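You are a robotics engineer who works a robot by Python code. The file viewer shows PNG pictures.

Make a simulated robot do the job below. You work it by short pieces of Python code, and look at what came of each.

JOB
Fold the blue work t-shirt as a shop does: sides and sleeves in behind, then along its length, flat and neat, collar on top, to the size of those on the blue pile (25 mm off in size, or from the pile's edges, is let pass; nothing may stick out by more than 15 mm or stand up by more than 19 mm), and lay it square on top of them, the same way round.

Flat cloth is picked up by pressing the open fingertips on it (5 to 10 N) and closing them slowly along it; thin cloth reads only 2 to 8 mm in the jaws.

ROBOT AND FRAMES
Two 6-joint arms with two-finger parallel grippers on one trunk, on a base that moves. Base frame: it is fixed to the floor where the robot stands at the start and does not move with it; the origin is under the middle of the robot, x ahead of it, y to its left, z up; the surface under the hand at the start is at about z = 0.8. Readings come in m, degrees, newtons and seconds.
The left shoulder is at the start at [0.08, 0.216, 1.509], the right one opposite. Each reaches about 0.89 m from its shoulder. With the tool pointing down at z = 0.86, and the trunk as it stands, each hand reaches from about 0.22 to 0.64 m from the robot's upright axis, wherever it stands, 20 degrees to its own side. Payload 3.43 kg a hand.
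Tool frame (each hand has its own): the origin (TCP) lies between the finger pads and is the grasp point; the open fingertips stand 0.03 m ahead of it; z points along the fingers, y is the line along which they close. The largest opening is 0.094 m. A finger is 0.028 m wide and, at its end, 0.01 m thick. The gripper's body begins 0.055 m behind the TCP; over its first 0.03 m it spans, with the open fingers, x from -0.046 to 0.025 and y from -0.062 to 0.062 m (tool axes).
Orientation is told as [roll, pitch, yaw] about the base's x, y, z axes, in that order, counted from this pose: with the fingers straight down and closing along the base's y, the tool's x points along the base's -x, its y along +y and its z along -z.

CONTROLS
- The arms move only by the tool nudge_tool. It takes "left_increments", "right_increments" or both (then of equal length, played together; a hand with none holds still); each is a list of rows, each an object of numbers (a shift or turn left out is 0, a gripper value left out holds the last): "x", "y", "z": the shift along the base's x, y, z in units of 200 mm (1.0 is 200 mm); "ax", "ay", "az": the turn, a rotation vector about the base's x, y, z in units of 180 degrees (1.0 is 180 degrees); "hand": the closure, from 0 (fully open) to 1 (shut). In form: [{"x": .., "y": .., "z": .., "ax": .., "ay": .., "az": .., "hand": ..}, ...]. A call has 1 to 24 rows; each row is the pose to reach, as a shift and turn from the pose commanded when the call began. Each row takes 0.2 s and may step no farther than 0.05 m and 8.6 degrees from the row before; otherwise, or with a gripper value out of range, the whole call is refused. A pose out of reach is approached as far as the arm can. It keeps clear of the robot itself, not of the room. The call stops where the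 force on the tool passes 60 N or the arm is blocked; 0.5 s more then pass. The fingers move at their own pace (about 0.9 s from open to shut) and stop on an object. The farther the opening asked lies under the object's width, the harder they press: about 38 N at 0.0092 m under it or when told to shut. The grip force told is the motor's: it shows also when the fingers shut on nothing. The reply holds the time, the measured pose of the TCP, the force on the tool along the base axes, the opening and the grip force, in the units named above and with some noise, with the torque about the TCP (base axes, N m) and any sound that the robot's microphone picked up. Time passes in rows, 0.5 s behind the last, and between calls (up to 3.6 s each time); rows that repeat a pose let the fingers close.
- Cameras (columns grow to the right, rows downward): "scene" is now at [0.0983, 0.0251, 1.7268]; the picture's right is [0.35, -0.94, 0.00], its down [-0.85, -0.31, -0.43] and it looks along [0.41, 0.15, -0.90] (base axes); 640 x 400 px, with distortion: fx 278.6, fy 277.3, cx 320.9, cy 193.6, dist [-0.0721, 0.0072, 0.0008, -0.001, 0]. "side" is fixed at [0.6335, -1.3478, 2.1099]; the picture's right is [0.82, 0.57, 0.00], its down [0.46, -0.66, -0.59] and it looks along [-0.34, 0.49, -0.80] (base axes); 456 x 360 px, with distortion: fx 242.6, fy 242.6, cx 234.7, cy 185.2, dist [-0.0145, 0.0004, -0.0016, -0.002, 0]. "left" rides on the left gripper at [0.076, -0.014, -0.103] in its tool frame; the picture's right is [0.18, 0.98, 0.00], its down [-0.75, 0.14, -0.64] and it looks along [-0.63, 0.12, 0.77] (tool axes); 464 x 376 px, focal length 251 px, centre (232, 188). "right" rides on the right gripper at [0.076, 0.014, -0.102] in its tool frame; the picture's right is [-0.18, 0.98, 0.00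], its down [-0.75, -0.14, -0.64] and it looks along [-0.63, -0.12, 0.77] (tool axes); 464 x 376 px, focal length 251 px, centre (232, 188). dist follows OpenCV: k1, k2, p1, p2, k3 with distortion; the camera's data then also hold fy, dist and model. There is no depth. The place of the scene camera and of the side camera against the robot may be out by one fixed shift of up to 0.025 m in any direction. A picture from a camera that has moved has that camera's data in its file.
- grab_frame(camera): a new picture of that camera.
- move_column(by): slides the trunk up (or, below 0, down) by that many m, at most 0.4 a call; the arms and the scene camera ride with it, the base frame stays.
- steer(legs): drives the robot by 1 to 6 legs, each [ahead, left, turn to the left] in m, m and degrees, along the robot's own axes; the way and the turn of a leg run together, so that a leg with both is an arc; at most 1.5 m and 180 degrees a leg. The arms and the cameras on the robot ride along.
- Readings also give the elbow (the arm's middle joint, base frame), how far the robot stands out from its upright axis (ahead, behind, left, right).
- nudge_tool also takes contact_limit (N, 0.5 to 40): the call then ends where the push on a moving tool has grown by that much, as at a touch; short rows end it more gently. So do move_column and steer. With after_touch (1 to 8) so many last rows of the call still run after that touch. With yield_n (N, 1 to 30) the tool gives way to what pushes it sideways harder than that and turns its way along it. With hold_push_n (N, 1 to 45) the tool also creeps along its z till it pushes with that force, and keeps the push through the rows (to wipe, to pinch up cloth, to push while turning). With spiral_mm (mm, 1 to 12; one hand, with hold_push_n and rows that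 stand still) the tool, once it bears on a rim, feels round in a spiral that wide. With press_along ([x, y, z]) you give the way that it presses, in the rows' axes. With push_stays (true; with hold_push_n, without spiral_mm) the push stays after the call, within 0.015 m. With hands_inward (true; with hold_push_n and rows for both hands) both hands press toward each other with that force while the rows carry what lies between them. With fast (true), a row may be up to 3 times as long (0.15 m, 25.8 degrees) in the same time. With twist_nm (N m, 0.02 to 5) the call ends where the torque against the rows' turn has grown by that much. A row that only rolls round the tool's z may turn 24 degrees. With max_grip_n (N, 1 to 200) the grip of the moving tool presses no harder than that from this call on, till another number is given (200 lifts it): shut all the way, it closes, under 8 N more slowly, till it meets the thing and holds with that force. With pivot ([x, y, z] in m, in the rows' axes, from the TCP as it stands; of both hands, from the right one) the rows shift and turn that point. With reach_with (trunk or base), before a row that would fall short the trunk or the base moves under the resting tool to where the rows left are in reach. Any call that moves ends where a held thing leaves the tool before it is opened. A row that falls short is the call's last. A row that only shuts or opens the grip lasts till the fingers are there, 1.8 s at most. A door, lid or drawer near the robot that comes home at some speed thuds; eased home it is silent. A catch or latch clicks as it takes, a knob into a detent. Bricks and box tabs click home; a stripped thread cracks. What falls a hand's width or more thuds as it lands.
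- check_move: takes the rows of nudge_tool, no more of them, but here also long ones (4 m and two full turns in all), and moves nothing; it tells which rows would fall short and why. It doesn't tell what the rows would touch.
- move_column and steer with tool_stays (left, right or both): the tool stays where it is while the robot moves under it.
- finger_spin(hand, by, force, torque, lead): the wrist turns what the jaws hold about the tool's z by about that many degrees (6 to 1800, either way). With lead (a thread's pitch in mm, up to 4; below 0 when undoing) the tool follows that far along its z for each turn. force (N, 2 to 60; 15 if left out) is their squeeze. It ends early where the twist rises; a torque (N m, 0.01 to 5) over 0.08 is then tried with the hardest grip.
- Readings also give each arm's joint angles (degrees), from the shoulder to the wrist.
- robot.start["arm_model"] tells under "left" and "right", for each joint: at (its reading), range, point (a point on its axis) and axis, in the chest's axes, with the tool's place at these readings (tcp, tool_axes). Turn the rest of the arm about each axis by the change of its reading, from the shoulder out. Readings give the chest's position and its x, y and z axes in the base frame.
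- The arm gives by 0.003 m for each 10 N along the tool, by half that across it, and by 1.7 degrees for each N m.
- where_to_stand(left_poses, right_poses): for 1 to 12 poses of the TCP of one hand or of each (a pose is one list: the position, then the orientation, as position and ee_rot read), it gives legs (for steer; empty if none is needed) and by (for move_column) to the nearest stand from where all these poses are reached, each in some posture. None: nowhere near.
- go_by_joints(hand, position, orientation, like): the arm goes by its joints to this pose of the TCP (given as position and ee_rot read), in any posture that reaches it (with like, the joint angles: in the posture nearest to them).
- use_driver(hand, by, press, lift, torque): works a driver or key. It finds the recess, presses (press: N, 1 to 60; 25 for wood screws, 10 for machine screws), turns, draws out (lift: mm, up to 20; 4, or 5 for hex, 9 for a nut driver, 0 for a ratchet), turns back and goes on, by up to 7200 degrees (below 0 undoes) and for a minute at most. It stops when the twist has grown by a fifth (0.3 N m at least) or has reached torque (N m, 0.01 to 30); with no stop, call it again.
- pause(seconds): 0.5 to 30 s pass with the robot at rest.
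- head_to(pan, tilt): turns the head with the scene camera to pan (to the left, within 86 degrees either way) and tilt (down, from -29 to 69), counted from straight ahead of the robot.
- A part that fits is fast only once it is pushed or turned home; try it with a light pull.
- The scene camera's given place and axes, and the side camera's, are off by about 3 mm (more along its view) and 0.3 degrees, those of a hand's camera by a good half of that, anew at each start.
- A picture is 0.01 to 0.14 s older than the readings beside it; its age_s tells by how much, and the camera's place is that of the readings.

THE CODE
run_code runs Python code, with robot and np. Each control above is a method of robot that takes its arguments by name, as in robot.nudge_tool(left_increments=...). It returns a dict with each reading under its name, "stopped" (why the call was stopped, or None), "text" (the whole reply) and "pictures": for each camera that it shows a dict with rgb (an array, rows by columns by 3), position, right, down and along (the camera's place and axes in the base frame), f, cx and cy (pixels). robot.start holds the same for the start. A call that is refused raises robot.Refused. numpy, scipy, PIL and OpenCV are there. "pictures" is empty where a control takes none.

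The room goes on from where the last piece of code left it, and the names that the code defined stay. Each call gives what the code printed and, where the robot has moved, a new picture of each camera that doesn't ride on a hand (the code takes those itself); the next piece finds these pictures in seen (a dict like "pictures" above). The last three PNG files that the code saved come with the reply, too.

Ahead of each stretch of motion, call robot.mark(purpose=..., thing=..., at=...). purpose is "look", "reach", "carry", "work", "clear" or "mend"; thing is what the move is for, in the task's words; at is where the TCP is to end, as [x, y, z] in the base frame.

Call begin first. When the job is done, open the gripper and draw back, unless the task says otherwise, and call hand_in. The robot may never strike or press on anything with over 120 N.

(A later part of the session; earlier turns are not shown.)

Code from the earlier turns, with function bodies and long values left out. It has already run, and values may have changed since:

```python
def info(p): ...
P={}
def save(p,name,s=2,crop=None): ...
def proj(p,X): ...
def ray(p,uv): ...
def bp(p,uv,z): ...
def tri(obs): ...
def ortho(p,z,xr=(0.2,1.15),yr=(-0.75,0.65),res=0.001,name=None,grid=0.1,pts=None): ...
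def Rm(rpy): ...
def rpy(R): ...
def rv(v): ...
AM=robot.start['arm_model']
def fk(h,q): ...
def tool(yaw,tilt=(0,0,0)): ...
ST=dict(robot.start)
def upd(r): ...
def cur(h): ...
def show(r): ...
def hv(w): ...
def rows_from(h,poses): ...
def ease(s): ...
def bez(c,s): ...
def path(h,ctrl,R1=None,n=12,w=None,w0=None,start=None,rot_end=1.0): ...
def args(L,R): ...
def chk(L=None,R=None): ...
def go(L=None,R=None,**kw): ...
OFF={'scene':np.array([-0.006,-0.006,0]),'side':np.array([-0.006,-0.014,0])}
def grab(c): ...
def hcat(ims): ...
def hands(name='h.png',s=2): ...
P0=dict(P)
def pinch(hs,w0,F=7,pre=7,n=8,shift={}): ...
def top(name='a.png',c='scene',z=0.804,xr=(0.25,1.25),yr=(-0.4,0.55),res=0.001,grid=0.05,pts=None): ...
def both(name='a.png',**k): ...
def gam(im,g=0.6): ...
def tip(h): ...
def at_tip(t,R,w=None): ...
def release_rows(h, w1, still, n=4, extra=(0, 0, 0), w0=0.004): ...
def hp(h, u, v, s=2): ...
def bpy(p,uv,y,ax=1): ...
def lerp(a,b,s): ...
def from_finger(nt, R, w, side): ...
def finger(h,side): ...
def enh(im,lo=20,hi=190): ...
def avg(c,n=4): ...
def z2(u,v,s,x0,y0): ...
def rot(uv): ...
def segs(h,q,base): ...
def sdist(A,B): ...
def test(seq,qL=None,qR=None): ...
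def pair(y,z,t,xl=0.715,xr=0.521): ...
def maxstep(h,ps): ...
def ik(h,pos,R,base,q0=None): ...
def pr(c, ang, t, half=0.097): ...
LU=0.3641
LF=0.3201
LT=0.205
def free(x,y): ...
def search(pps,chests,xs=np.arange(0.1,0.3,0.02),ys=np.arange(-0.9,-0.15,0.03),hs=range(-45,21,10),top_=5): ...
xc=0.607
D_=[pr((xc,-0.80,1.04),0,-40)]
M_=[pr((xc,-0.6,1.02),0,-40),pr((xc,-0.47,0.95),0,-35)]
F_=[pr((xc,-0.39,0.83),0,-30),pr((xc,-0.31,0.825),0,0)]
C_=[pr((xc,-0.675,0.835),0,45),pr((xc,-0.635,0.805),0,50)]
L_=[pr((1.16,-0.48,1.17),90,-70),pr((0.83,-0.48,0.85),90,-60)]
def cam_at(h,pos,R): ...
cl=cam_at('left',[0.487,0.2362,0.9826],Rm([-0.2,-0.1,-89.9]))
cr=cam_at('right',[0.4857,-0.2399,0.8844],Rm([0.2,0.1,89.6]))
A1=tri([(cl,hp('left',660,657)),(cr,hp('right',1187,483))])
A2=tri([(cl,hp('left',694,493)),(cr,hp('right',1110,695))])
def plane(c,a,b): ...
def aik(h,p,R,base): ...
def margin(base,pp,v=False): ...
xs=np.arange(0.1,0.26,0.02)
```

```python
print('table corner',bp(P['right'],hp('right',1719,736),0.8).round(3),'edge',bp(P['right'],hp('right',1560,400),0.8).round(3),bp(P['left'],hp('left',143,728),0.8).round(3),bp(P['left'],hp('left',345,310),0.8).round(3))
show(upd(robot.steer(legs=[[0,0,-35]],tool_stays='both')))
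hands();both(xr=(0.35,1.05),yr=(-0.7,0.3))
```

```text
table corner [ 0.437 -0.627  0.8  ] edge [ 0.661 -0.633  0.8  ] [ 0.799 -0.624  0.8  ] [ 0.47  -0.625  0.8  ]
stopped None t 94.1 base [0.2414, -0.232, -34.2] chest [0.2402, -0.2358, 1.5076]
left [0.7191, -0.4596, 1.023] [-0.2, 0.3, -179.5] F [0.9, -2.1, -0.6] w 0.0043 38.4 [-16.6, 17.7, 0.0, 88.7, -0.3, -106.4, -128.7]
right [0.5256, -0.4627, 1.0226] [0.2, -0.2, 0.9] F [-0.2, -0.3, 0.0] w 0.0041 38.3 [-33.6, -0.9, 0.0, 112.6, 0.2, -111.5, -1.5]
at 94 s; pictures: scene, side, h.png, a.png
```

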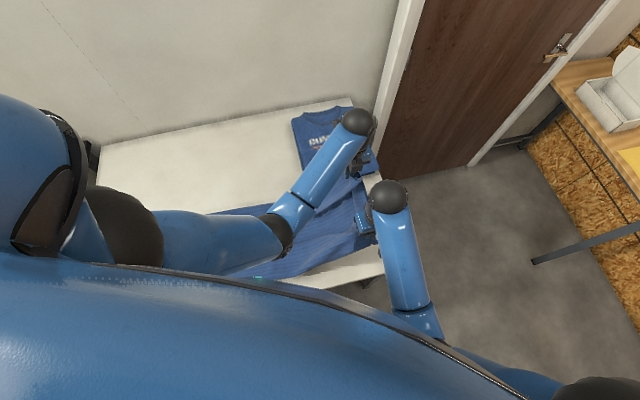

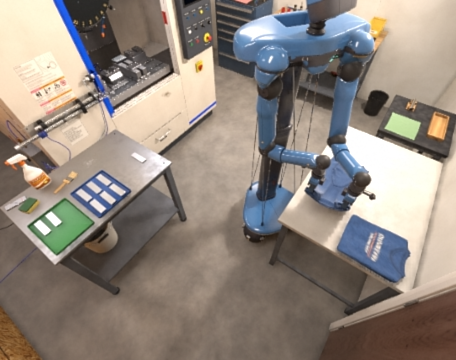

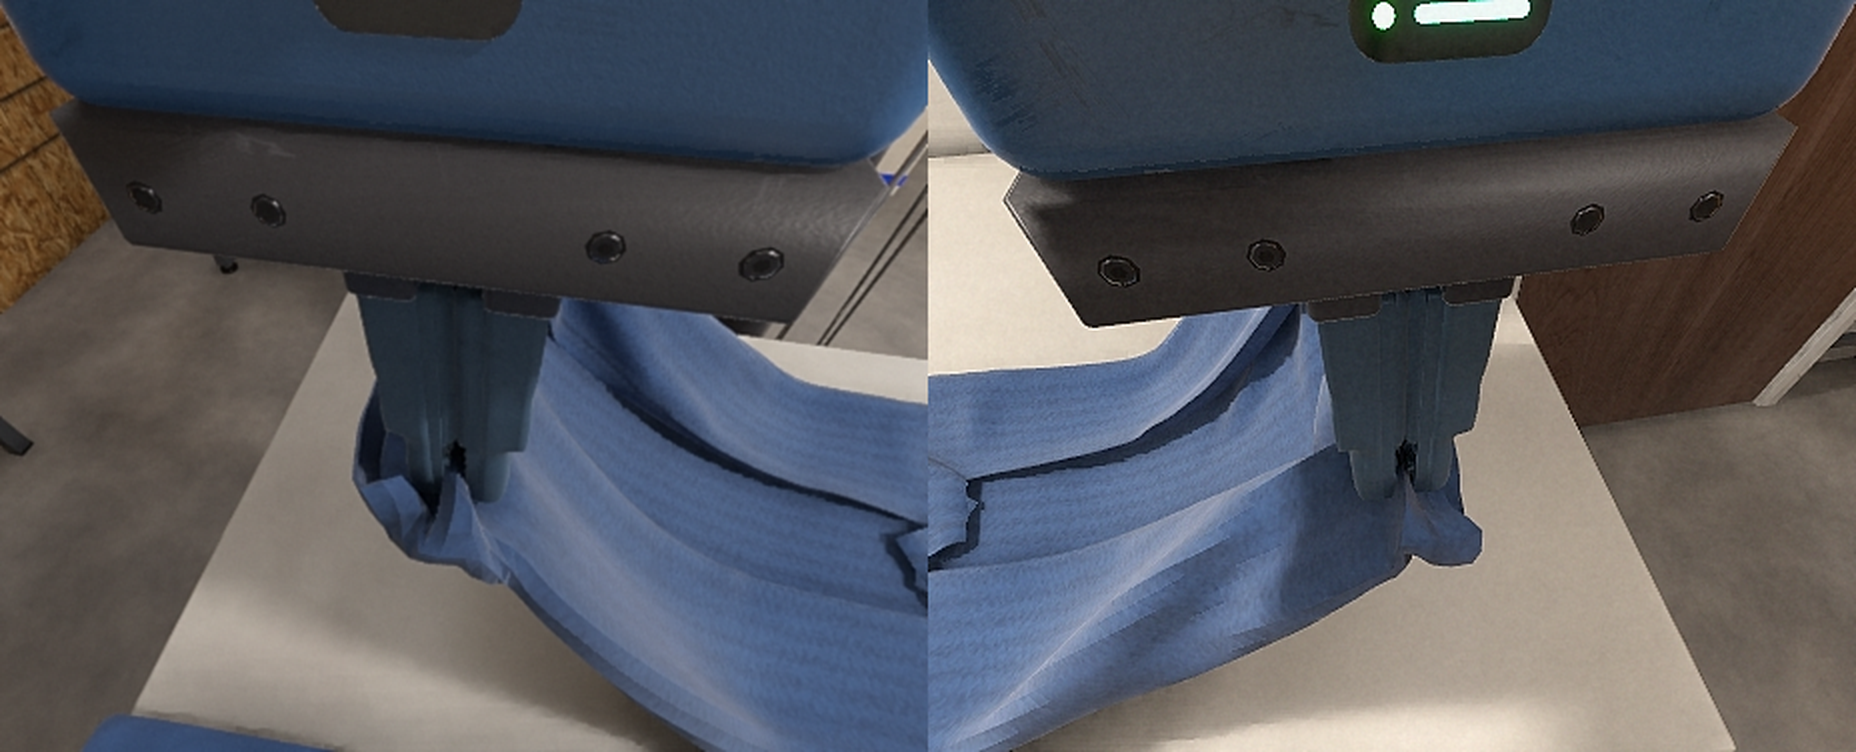

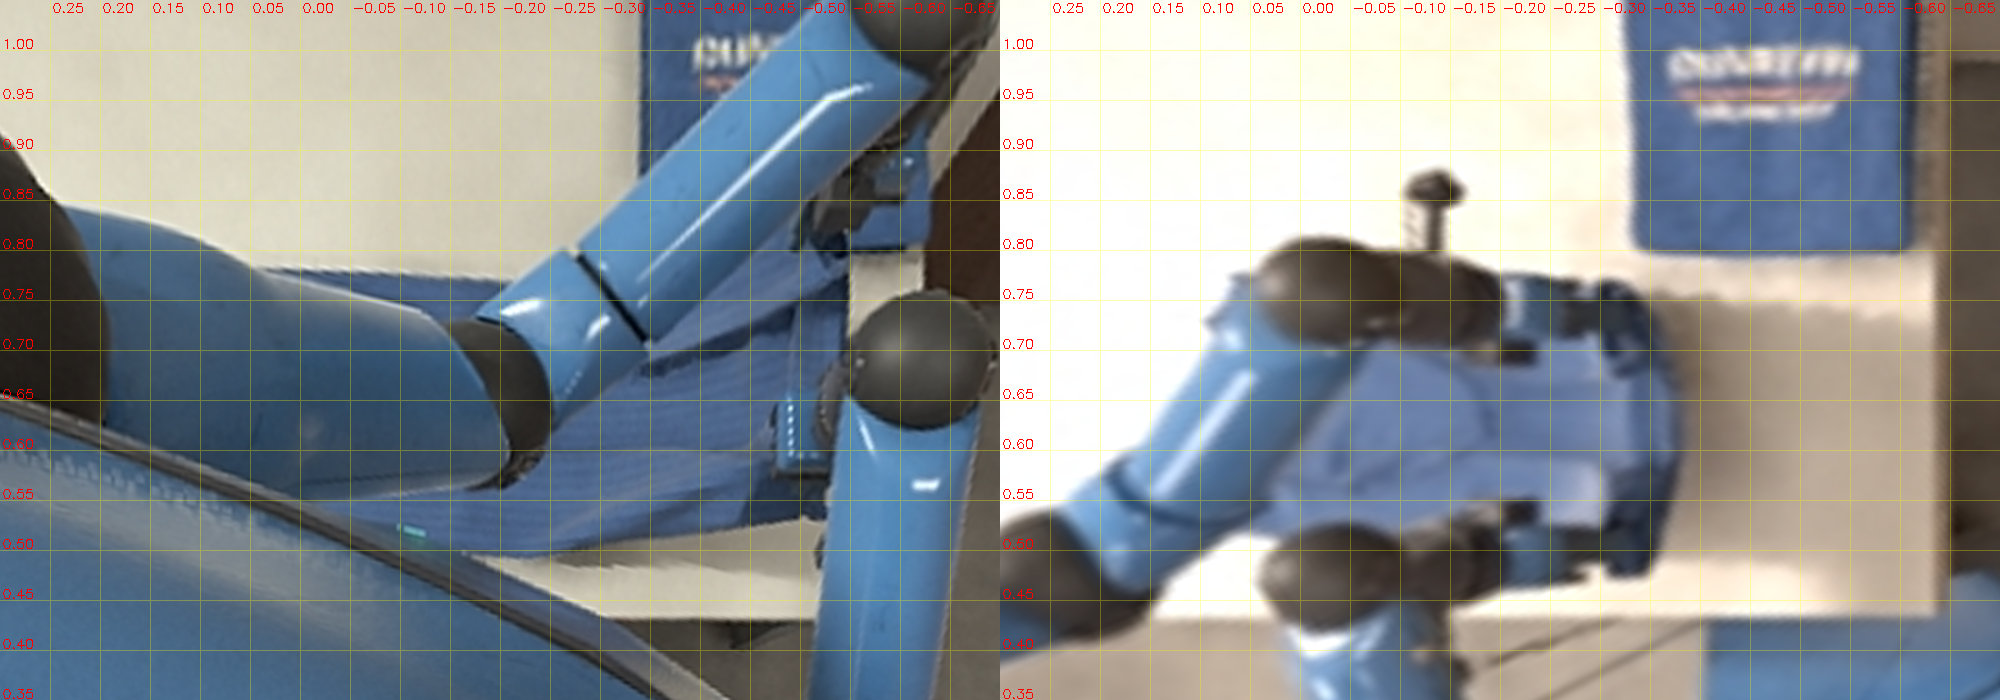

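```python
def grab(c):
    r=robot.grab_frame(camera=c);p=dict(r['pictures'][c])
    if c=='scene': p['position']=np.array(p['position'])+rv([0,0,ST['robot x, y, heading'][2]])@OFF[c]
    if c=='side': p['position']=np.array(p['position'])+np.array([-0.004,-0.007,0])
    P[c]=p;return p
def base_now(): 
    b=ST['robot x, y, heading'];return (b[0],b[1],b[2],ST['chest position'][2])
def pairs(lst,w=0,half=0.097):
    Lp=[];Rp=[]
    for e in lst:
        a,b=pr(e[0],e[1],e[2],half);ww=e[3] if len(e)>3 else w
        Lp.append((a[0],a[1],ww));Rp.append((b[0],b[1],ww))
    return Lp,Rp
c0=(tip('left')+tip('right'))/2;c1=np.array([0.62,-0.815,1.04]);n=18
lst=[(lerp(c0,c1,ease(i/n)),0,-40*ease(i/n)) for i in range(1,n+1)]
Lp,Rp=pairs(lst,half=0.098)
print(maxstep('left',Lp),maxstep('right',Rp),min(margin(base_now(),pr(*e)) for e in lst))
r=chk(Lp,Rp)
if 'fall short' not in r['text']:
    robot.mark(purpose='work',thing='blue work t-shirt: draw the strip to the right end of the table by its hem',at=Rp[-1][0].tolist())
    go(Lp,Rp)
    hands();both(xr=(0.35,1.05),yr=(-0.9,0.0))
```

```text
(np.float64(0.0233), np.float64(2.77)) (np.float64(0.0233), np.float64(2.77)) -99
left hand would fall short: row 17, 18 (row 17: the arm is stretched; short by 0.005 m and 0.0 degrees; the last pose is in reach with the trunk moved by -0.05 m; with reach_with the robot looks for a place from which the rows are in reach)
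at 94 s; pictures: scene, side
```

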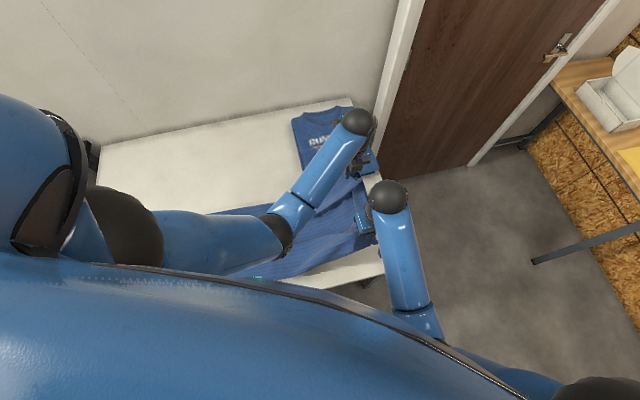

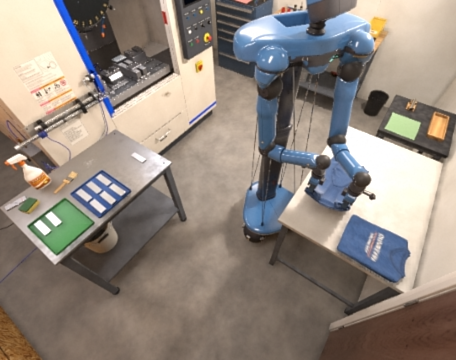

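```python
c1=np.array([0.618,-0.79,1.075]);n=18
lst=[(lerp(c0,c1,ease(i/n))-[0,0,0.02*np.sin(np.pi*i/n)],0,-45*ease(i/n)) for i in range(1,n+1)]
Lp,Rp=pairs(lst,half=0.098)
print(maxstep('left',Lp),maxstep('right',Rp),[round(margin(base_now(),pr(*e))) for e in lst])
r=chk(Lp,Rp)
if 'fall short' not in r['text']:
    robot.mark(purpose='work',thing='blue work t-shirt: draw the strip to the right end of the table by its hem',at=Rp[-1][0].tolist())
    go(Lp,Rp)
    hands();both(xr=(0.35,1.05),yr=(-0.9,0.0))
```

```text
(np.float64(0.022), np.float64(3.12)) (np.float64(0.022), np.float64(3.12)) [3, 4, 4, 4, 5, 6, 7, 8, 10, 11, 13, 15, 17, 19, 21, 23, 23, 21]
every row is in reach
stopped None t 98.4 base [0.2414, -0.232, -34.2] chest [0.2402, -0.2364, 1.5076]
left [0.7166, -0.7689, 1.0964] [45.1, 0.1, 179.8] F [-2.1, 0.9, -1.5] w 0.0043 37.4 [-26.7, 43.7, 0.0, 47.6, 25.6, -53.0, -127.7]
right [0.5199, -0.7693, 1.0962] [-45.1, -0.1, -0.1] F [0.1, 0.8, -1.2] w 0.0038 38.4 [-8.1, 4.8, 0.0, 108.6, -39.4, -89.6, -34.4]
["left joints allow a turn about the tool's z of: [40.0, -300.0]", "right joints allow a turn about the tool's z of: [200.0, -130.0]"]
at 99 s; pictures: scene, side, h.png, a.png
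```

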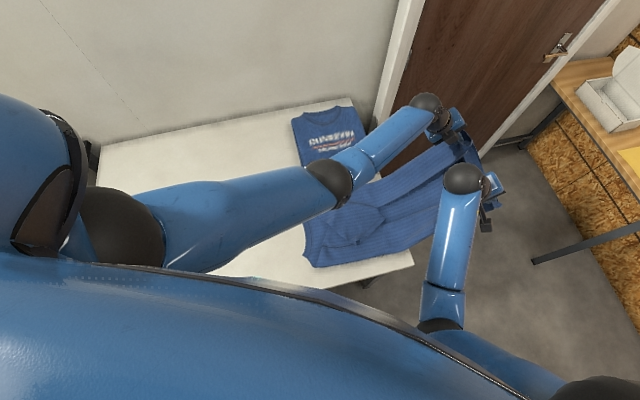

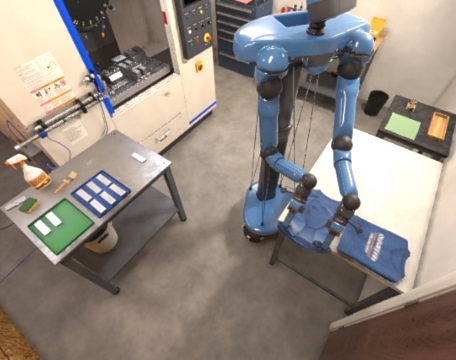

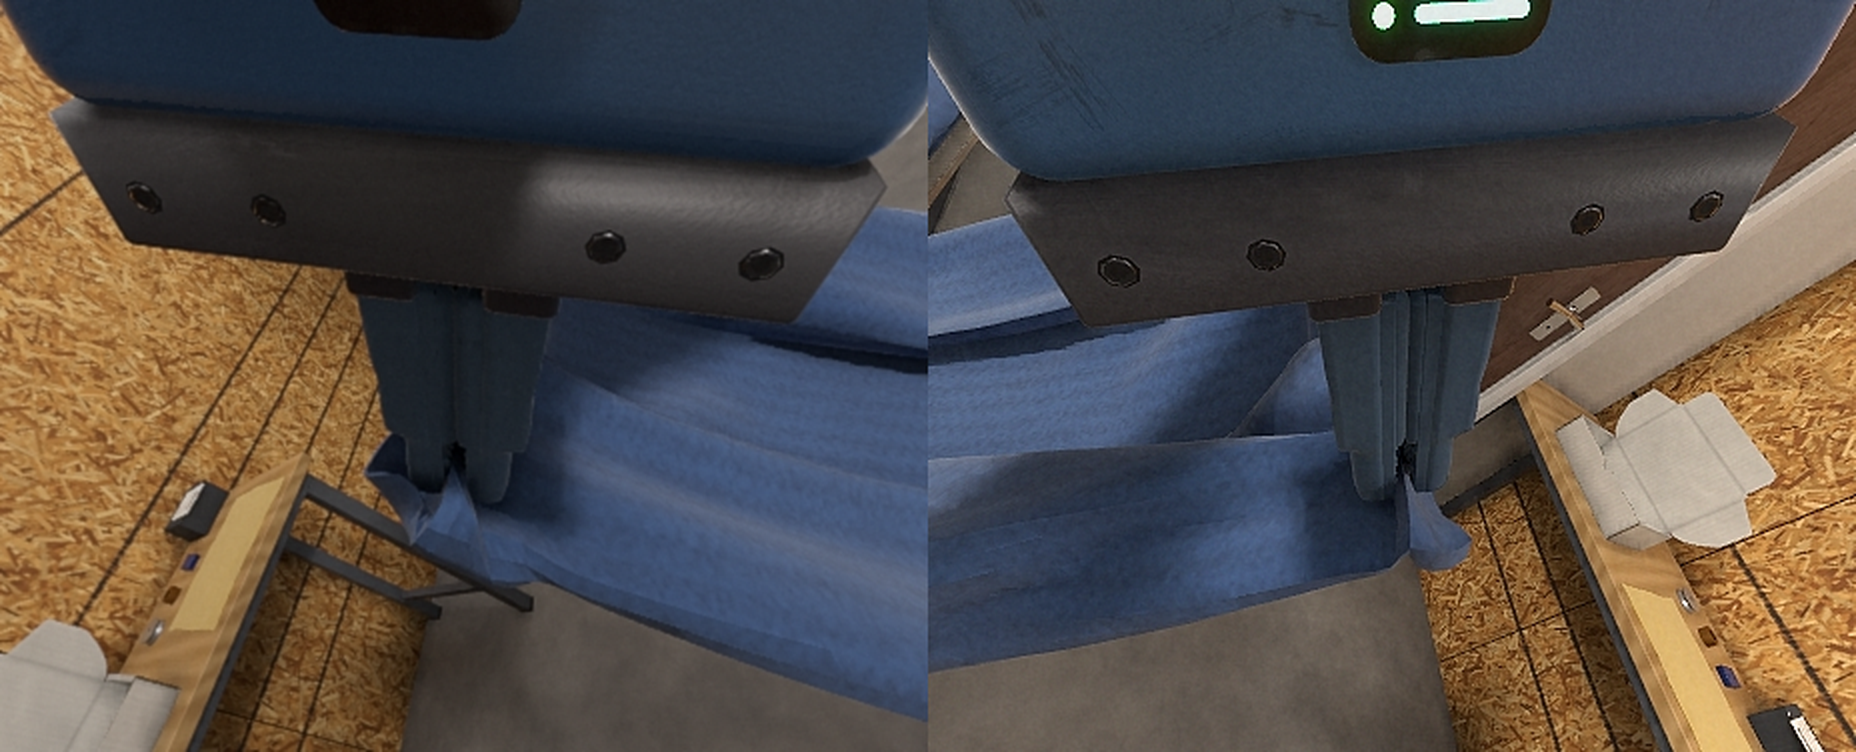

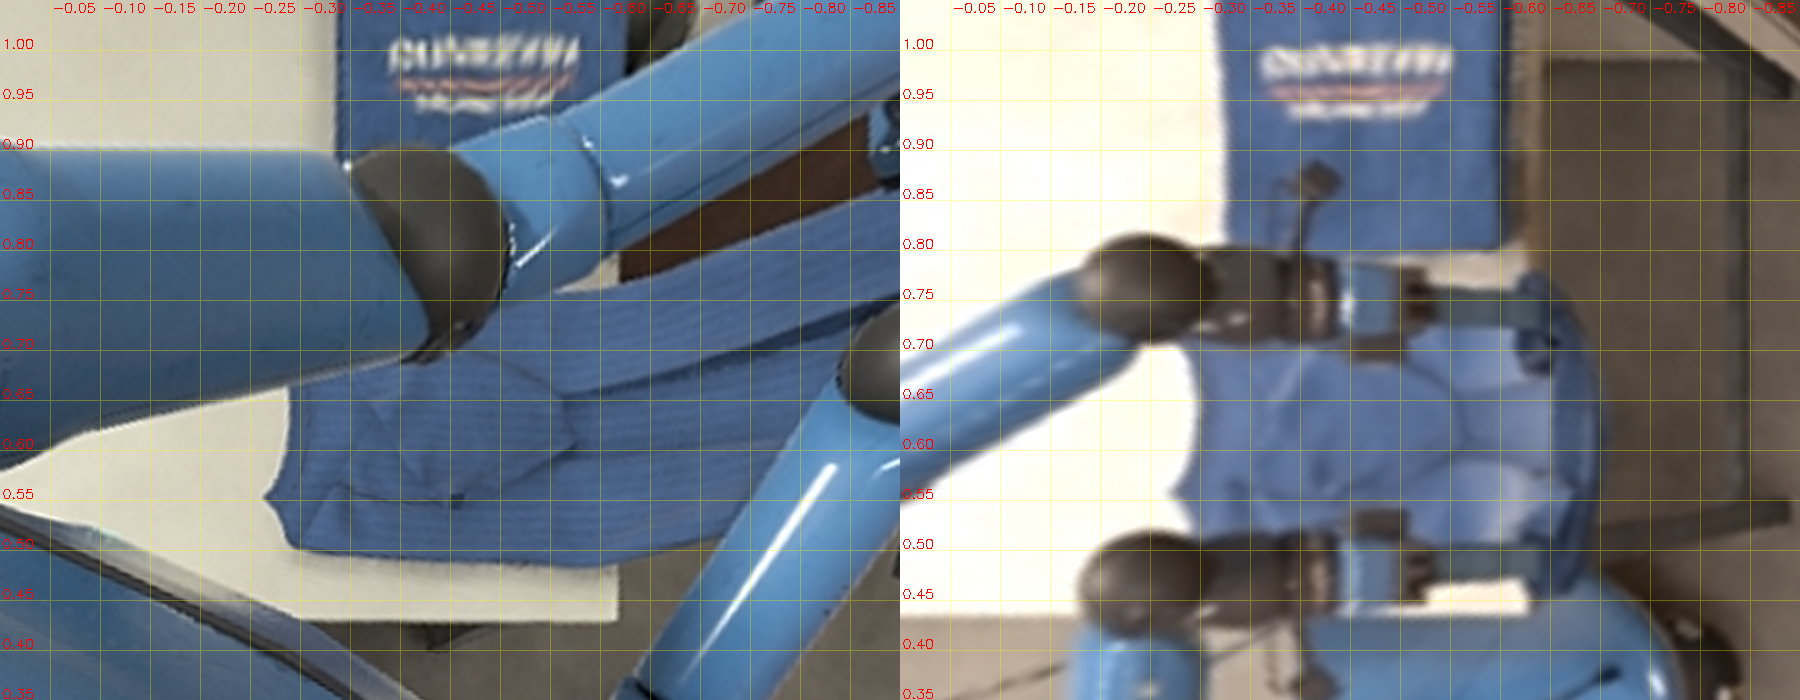

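```python
from scipy.interpolate import CubicSpline,PchipInterpolator
def spl(pts,n,e=True):
    pts=np.array(pts,float);d=np.r_[0,np.cumsum(np.linalg.norm(np.diff(pts[:,:3],axis=0),axis=1)+0.002*np.abs(np.diff(pts[:,3:5],axis=0)).sum(1))]
    f=PchipInterpolator(d,pts)
    return [(v[:3],v[3],v[4])+tuple(v[5:]) for v in (f(d[-1]*(ease(i/n) if e else i/n)) for i in range(1,n+1))]
c0=(tip('left')+tip('right'))/2
lst=spl([[*c0,0,-45],[0.62,-0.808,1.103,0,-47]],4)+spl([[0.62,-0.808,1.103,0,-47],[0.622,-0.75,1.11,-0.5,-48],[0.626,-0.68,1.098,-1,-48]],7)
Lp,Rp=pairs(lst,half=0.098)
print(maxstep('left',Lp),maxstep('right',Rp),[round(margin(base_now(),pr(*e))) for e in lst])
l2=spl([[0.626,-0.68,1.098,-1,-48],[0.629,-0.58,1.018,-1.5,-42],[0.632,-0.50,0.938,-2,-37],[0.635,-0.44,0.875,-2,-33],[0.637,-0.395,0.835,-2,-30]],14)
print([round(margin(base_now(),pr(*e))) for e in l2]);margin(base_now(),pr(*l2[-1]),True);margin(base_now(),pr(*l2[2]),True)
r=chk(Lp,Rp)
if 'fall short' not in r['text']:
    robot.mark(purpose='work',thing='blue work t-shirt: fold along its length, hem to collar',at=Rp[-1][0].tolist())
    go(Lp,Rp)
    hands();both(xr=(0.35,1.05),yr=(-0.9,0.0))
```

```text
(np.float64(0.0225), np.float64(0.59)) (np.float64(0.0231), np.float64(0.59)) [21, 20, 20, 20, 24, 22, 20, 17, 15, 13, 12]
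[12, 11, 10, 9, 9, 9, 10, 11, 10, 8, 7, 6, 5, 5]
[{'j1': 4, 'j2': 4, 'j4': 73, 'j5': 29, 'j6': 64, 'j7': -161}, {'j1': 61, 'j2': 11, 'j4': 64, 'j5': 26, 'j6': 90, 'j7': -32}] 0.11
[{'j1': -17, 'j2': 20, 'j4': 85, 'j5': 29, 'j6': 70, 'j7': -132}, {'j1': 33, 'j2': 0, 'j4': 111, 'j5': 47, 'j6': 105, 'j7': 15}] 0.149
every row is in reach
stopped None t 101.7 base [0.2414, -0.232, -34.2] chest [0.2402, -0.2363, 1.5076]
left [0.7238, -0.6593, 1.1176] [48.1, -0.2, 179.3] F [-3.2, 0.4, 1.2] w 0.0043 37.9 [-19.2, 25.2, 0.0, 82.1, 29.0, -68.6, -128.3]
right [0.5285, -0.6557, 1.1178] [-47.8, 0.2, -0.8] F [1.5, 0.6, -2.5] w 0.0038 38.1 [-27.0, 1.8, 0.0, 114.8, -49.2, -103.1, -24.4]
["left joints allow a turn about the tool's z of: [40.0, -300.0]", "right joints allow a turn about the tool's z of: [190.0, -140.0]"]
at 102 s; pictures: scene, side, h.png, a.png
```

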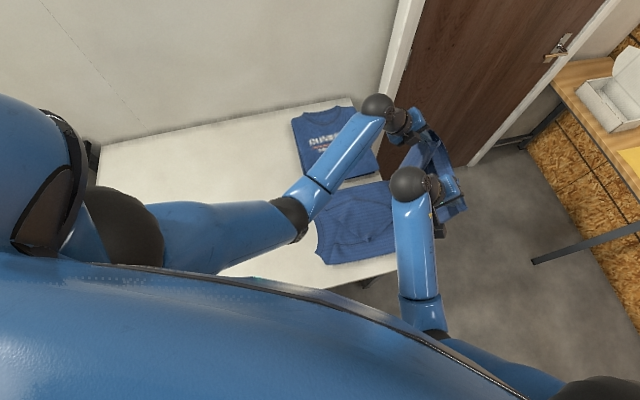

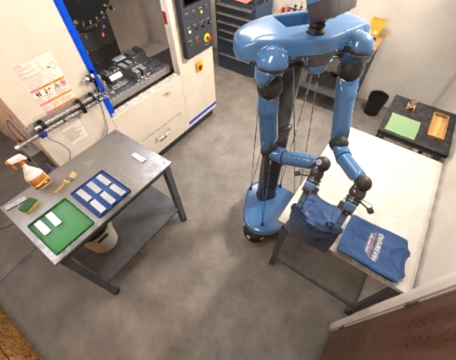

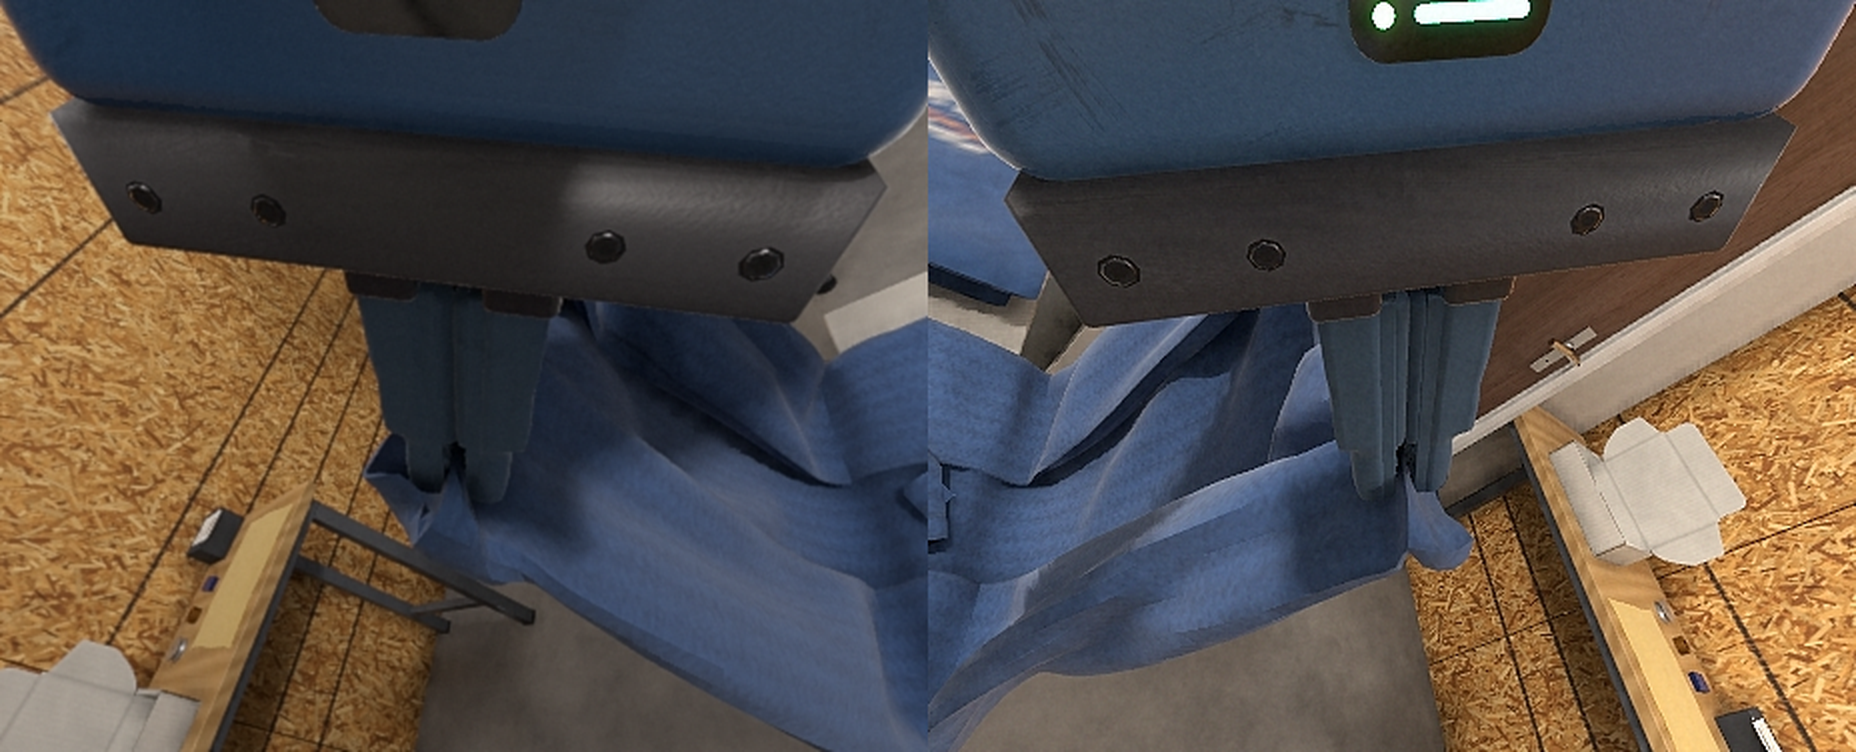

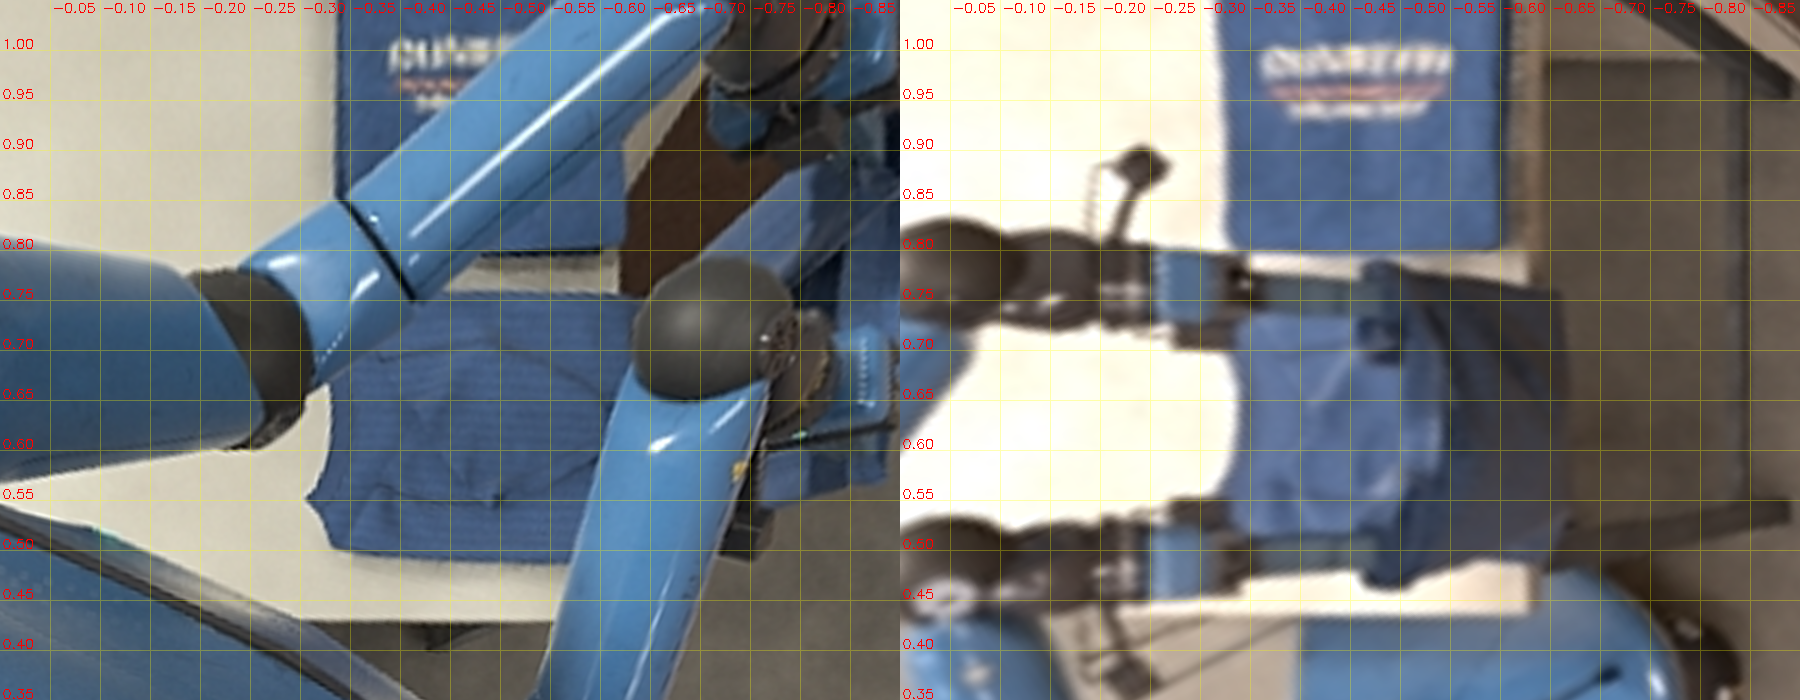

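```python
sd=avg('side');save(enh(sd['rgb'],10,200),'b.png',9,(270,170,390,280))
c0=(tip('left')+tip('right'))/2
l2=spl([[*c0,-1,-48],[0.628,-0.58,1.018,-1.3,-42],[0.631,-0.50,0.938,-1.6,-38],[0.633,-0.445,0.878,-1.7,-35],[0.635,-0.398,0.838,-1.7,-33]],18)
Lp,Rp=pairs(l2,half=0.098)
r=chk(Lp,Rp)
if 'fall short' not in r['text']:
    robot.mark(purpose='work',thing='blue work t-shirt: fold along its length, hem to collar',at=Rp[-1][0].tolist())
    go(Lp,Rp)
    hands();both(xr=(0.35,0.9),yr=(-0.75,-0.15),res=0.0007)
```

```text
right hand would fall short: row 15, 16, 17, 18 (row 15: the arm would meet the robot's body; short by 0.022 m and 1.0 degrees; no clear posture reaches the last pose from here; it does with the base 0.0 m ahead and 0.1 to the left; it does with the tool turned by [11.0, 9.0, -6.0] degrees about the base axes; with reach_with the robot looks for a place from which the rows are in reach)
at 102 s; pictures: scene, side, b.png
```

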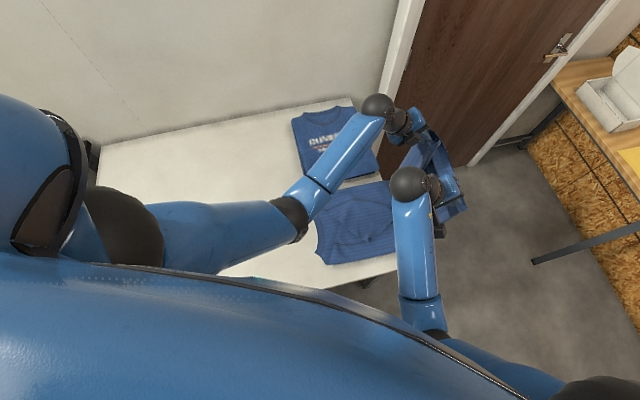

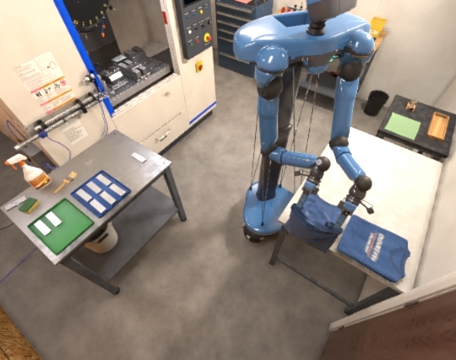

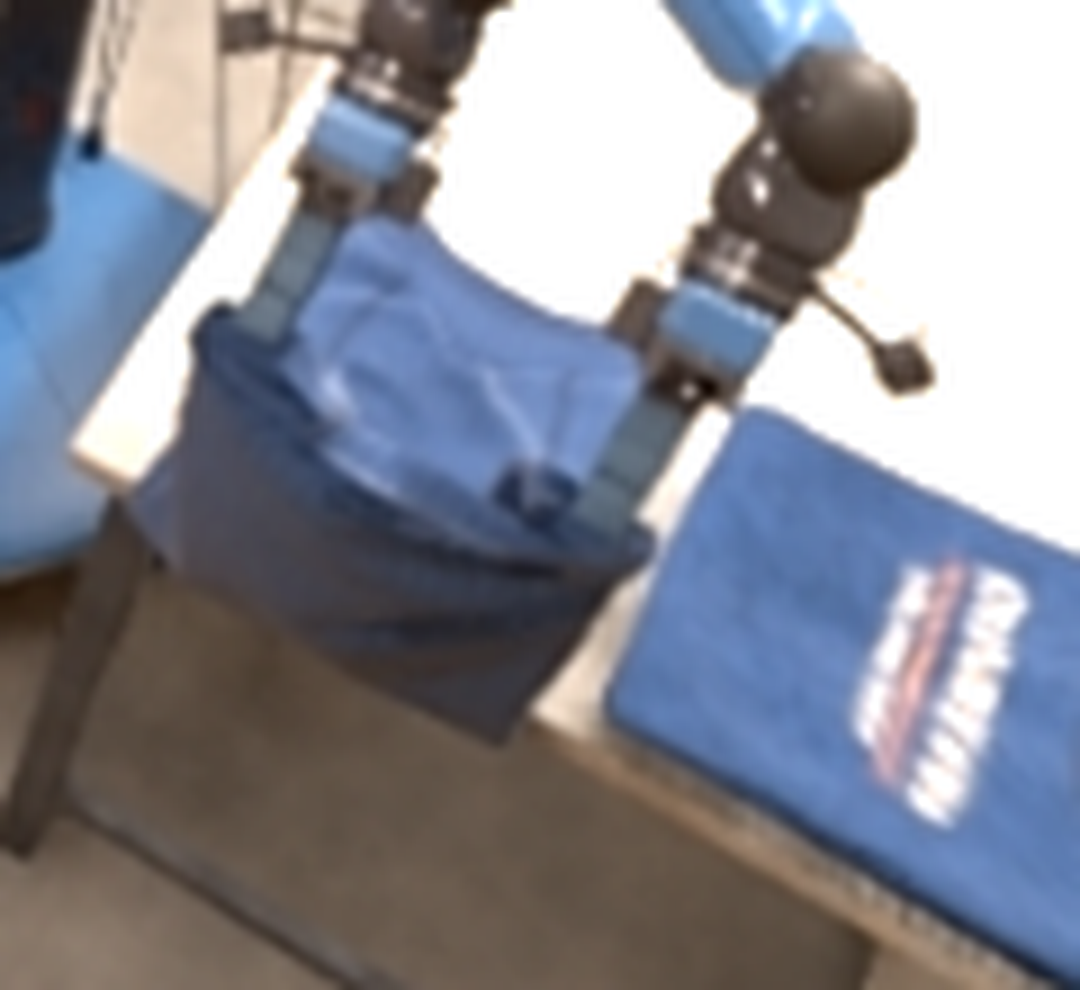

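```python
for t in (-28,-24,-20,-15):
    Lp,Rp=pairs([((0.631,-0.50,0.938),-1.6,-33),((0.635,-0.398,0.838),-1.7,t),((0.635,-0.382,0.83),-1.7,t),((0.635,-0.37,0.83),-1.7,0),((0.635,-0.30,0.825),-1.7,0)],half=0.102)
    print(t,end=' ');chk(Lp,Rp)
```

```text
-28 right hand would fall short: row 2, 3, 4, 5 (row 2: the arm would meet the robot's body; short by 0.048 m and 2.0 degrees; no clear posture reaches the last pose from here; it does with the base 0.0 m ahead and 0.1 to the left; it does with the tool turned by [0.0, 15.0, 0.0] degrees about the base axes; with reach_with the robot looks for a place from which the rows are in reach)
-24 right hand would fall short: row 2, 3, 4, 5 (row 2: the arm would meet the robot's body; short by 0.027 m and 2.0 degrees; no clear posture reaches the last pose from here; it does with the base 0.0 m ahead and 0.1 to the left; it does with the tool turned by [0.0, 15.0, 0.0] degrees about the base axes; with reach_with the robot looks for a place from which the rows are in reach)
-20 right hand would fall short: row 3, 5 (row 3: the arm would meet the robot's body; short by 0.016 m and 0.0 degrees; no clear posture reaches the last pose from here; it does with the base 0.0 m ahead and 0.1 to the left; it does with the tool turned by [0.0, 15.0, 0.0] degrees about the base axes; with reach_with the robot looks for a place from which the rows are in reach)
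-15 right hand would fall short: row 5 (row 5: the arm would meet the robot's body; short by 0.018 m and 0.0 degrees; no clear posture reaches the last pose from here; it does with the base 0.0 m ahead and 0.1 to the left; it does with the tool turned by [0.0, 15.0, 0.0] degrees about the base axes; with reach_with the robot looks for a place from which the rows are in reach)
at 102 s; pictures: scene, side
```

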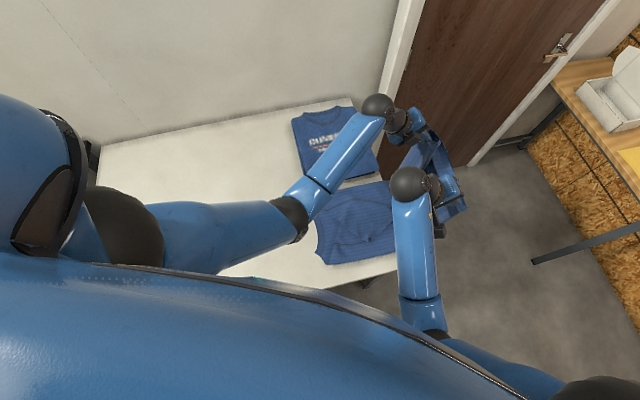

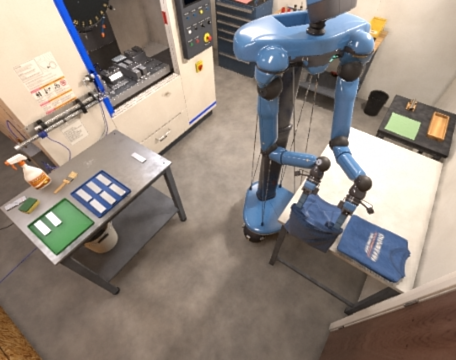

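```python
def chk_from(base,lst,half=0.102,w=0,v=True):
    b=base_now();T=rv([0,0,b[2]-base[2]]);Lp,Rp=pairs(lst,w=w,half=half)
    f=lambda ps:[(T@(p-[base[0],base[1],base[3]])+[b[0],b[1],b[3]],T@R,w) for p,R,w in ps]
    r=robot.check_move(**args(f(Lp),f(Rp)));t=r['text']
    if v: print(np.round(base,2),t[:230])
    return t
E_=[((0.631,-0.50,0.938),-1.6,-36),((0.635,-0.398,0.838),-1.7,-32),((0.635,-0.378,0.83),-1.7,-32),((0.635,-0.39,0.85),-1.7,-32),((0.635,-0.37,0.83),-1.7,0),((0.635,-0.29,0.825),-1.7,0)]
for dx,dy in ((-0.04,0),(-0.07,0),(-0.1,0),(-0.04,0.05),(-0.07,0.05),(0,0.1),(-0.04,0.1)):
    b=base_now();bb=(b[0]+dx,b[1]+dy,b[2],b[3]);chk_from(bb,E_);print([round(margin(bb,pr(*e,0.102))) for e in E_],round(margin(bb,pr((0.626,-0.68,1.098),-1,-48))))
```

```text
[  0.2   -0.23 -34.2    1.51] right hand would fall short: row 2, 3, 4, 5, 6 (row 2: the arm would meet the robot's body; short by 0.041 m and 1.0 degrees; no clear posture reaches the last pose from here; it does with the base 0.0 m ahead and 0.1 to the left;
[10, 5, 2, 2, 17, 5] 13
[  0.17  -0.23 -34.2    1.51] right hand would fall short: row 2, 3, 4 (row 2: the arm would meet the robot's body; short by 0.021 m and 1.0 degrees; another posture of the arm reaches the last pose; with reach_with the robot looks for a place from which the r
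[8, 3, 0, 1, 16, 3] 13
[  0.14  -0.23 -34.2    1.51] left hand would fall short: row 3 (row 3: joint 6 at its end (1 is at the shoulder); short by 0.021 m and 0.0 degrees; another posture of the arm reaches the last pose; with reach_with the robot looks for a place from which the ro
[6, -1, -99, 1, 17, 4] 14
[  0.2   -0.18 -34.2    1.51] every row is in reach
[18, 10, 7, 10, 24, 13] 18
[  0.17  -0.18 -34.2    1.51] every row is in reach
[15, 6, 4, 8, 13, 12] 18
[  0.24  -0.13 -34.2    1.51] every row is in reach
[21, 19, 16, 20, 20, 23] 23
[  0.2   -0.13 -34.2    1.51] every row is in reach
[22, 13, 11, 15, 5, 20] 18
at 102 s; pictures: scene, side
```

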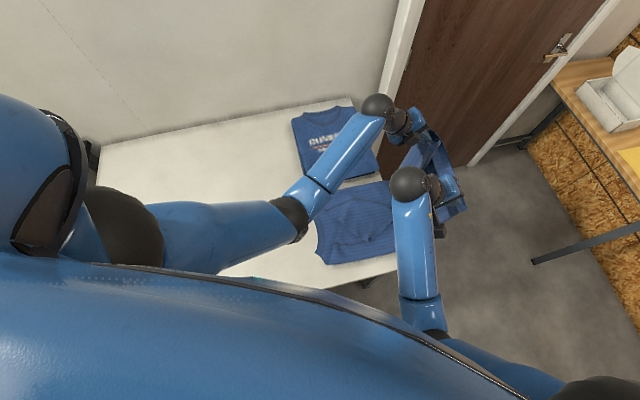

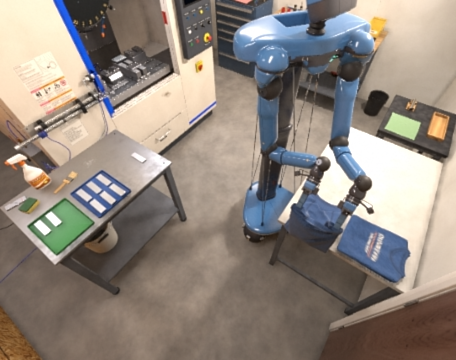

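```python
def leg_to(x,y,hd=None):
    b=ST['robot x, y, heading'];d=rv([0,0,-b[2]])@[x-b[0],y-b[1],0]
    return [round(float(d[0]),4),round(float(d[1]),4),0.0]
show(upd(robot.steer(legs=[leg_to(0.205,-0.168)],tool_stays='both')))
c0=(tip('left')+tip('right'))/2
l2=spl([[*c0,-1,-48],[0.628,-0.58,1.018,-1.3,-42],[0.631,-0.50,0.938,-1.6,-37],[0.633,-0.445,0.878,-1.7,-34],[0.635,-0.398,0.838,-1.7,-32]],18)
Lp=[];Rp=[]
for i,e in enumerate(l2):
    a,b=pairs([e],half=0.098+0.004*min(1,(i+1)/8));Lp+=a;Rp+=b
r=chk(Lp,Rp)
if 'fall short' not in r['text']:
    robot.mark(purpose='work',thing='blue work t-shirt: fold along its length, hem to collar',at=Rp[-1][0].tolist())
    go(Lp,Rp)
    hands();both(xr=(0.35,0.9),yr=(-0.75,-0.15),res=0.0007)
```

```text
stopped None t 104.6 base [0.2058, -0.1724, -34.3] chest [0.2044, -0.1741, 1.5076]
left [0.7237, -0.6614, 1.1173] [48.0, -0.2, 179.2] F [-3.4, 0.1, -0.3] w 0.0043 38.2 [-20.1, 38.7, 0.0, 59.1, 30.8, -59.9, -132.7]
right [0.5285, -0.6579, 1.1174] [-47.8, 0.2, -0.8] F [1.1, 0.5, -1.8] w 0.0038 38.0 [-18.4, 9.1, 0.0, 105.8, -46.1, -96.2, -28.4]
every row is in reach
stopped None t 108.9 base [0.2057, -0.1723, -34.3] chest [0.2042, -0.1726, 1.5076]
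left [0.7374, -0.3839, 0.8636] [32.0, -0.1, 178.4] F [-2.4, -0.7, 0.5] w 0.0041 38.3 [0.3, 14.9, 0.0, 57.9, 31.7, -58.5, -161.0]
right [0.5328, -0.3778, 0.8643] [-32.1, -0.2, -1.7] F [-1.1, -0.5, 0.0] w 0.0038 38.0 [-52.5, 12.1, 0.0, 61.9, -30.2, -86.4, 25.2]
["left joints allow a turn about the tool's z of: [10.0, -330.0]", "right joints allow a turn about the tool's z of: [140.0, -190.0]"]
at 109 s; pictures: scene, side, h.png, a.png
```

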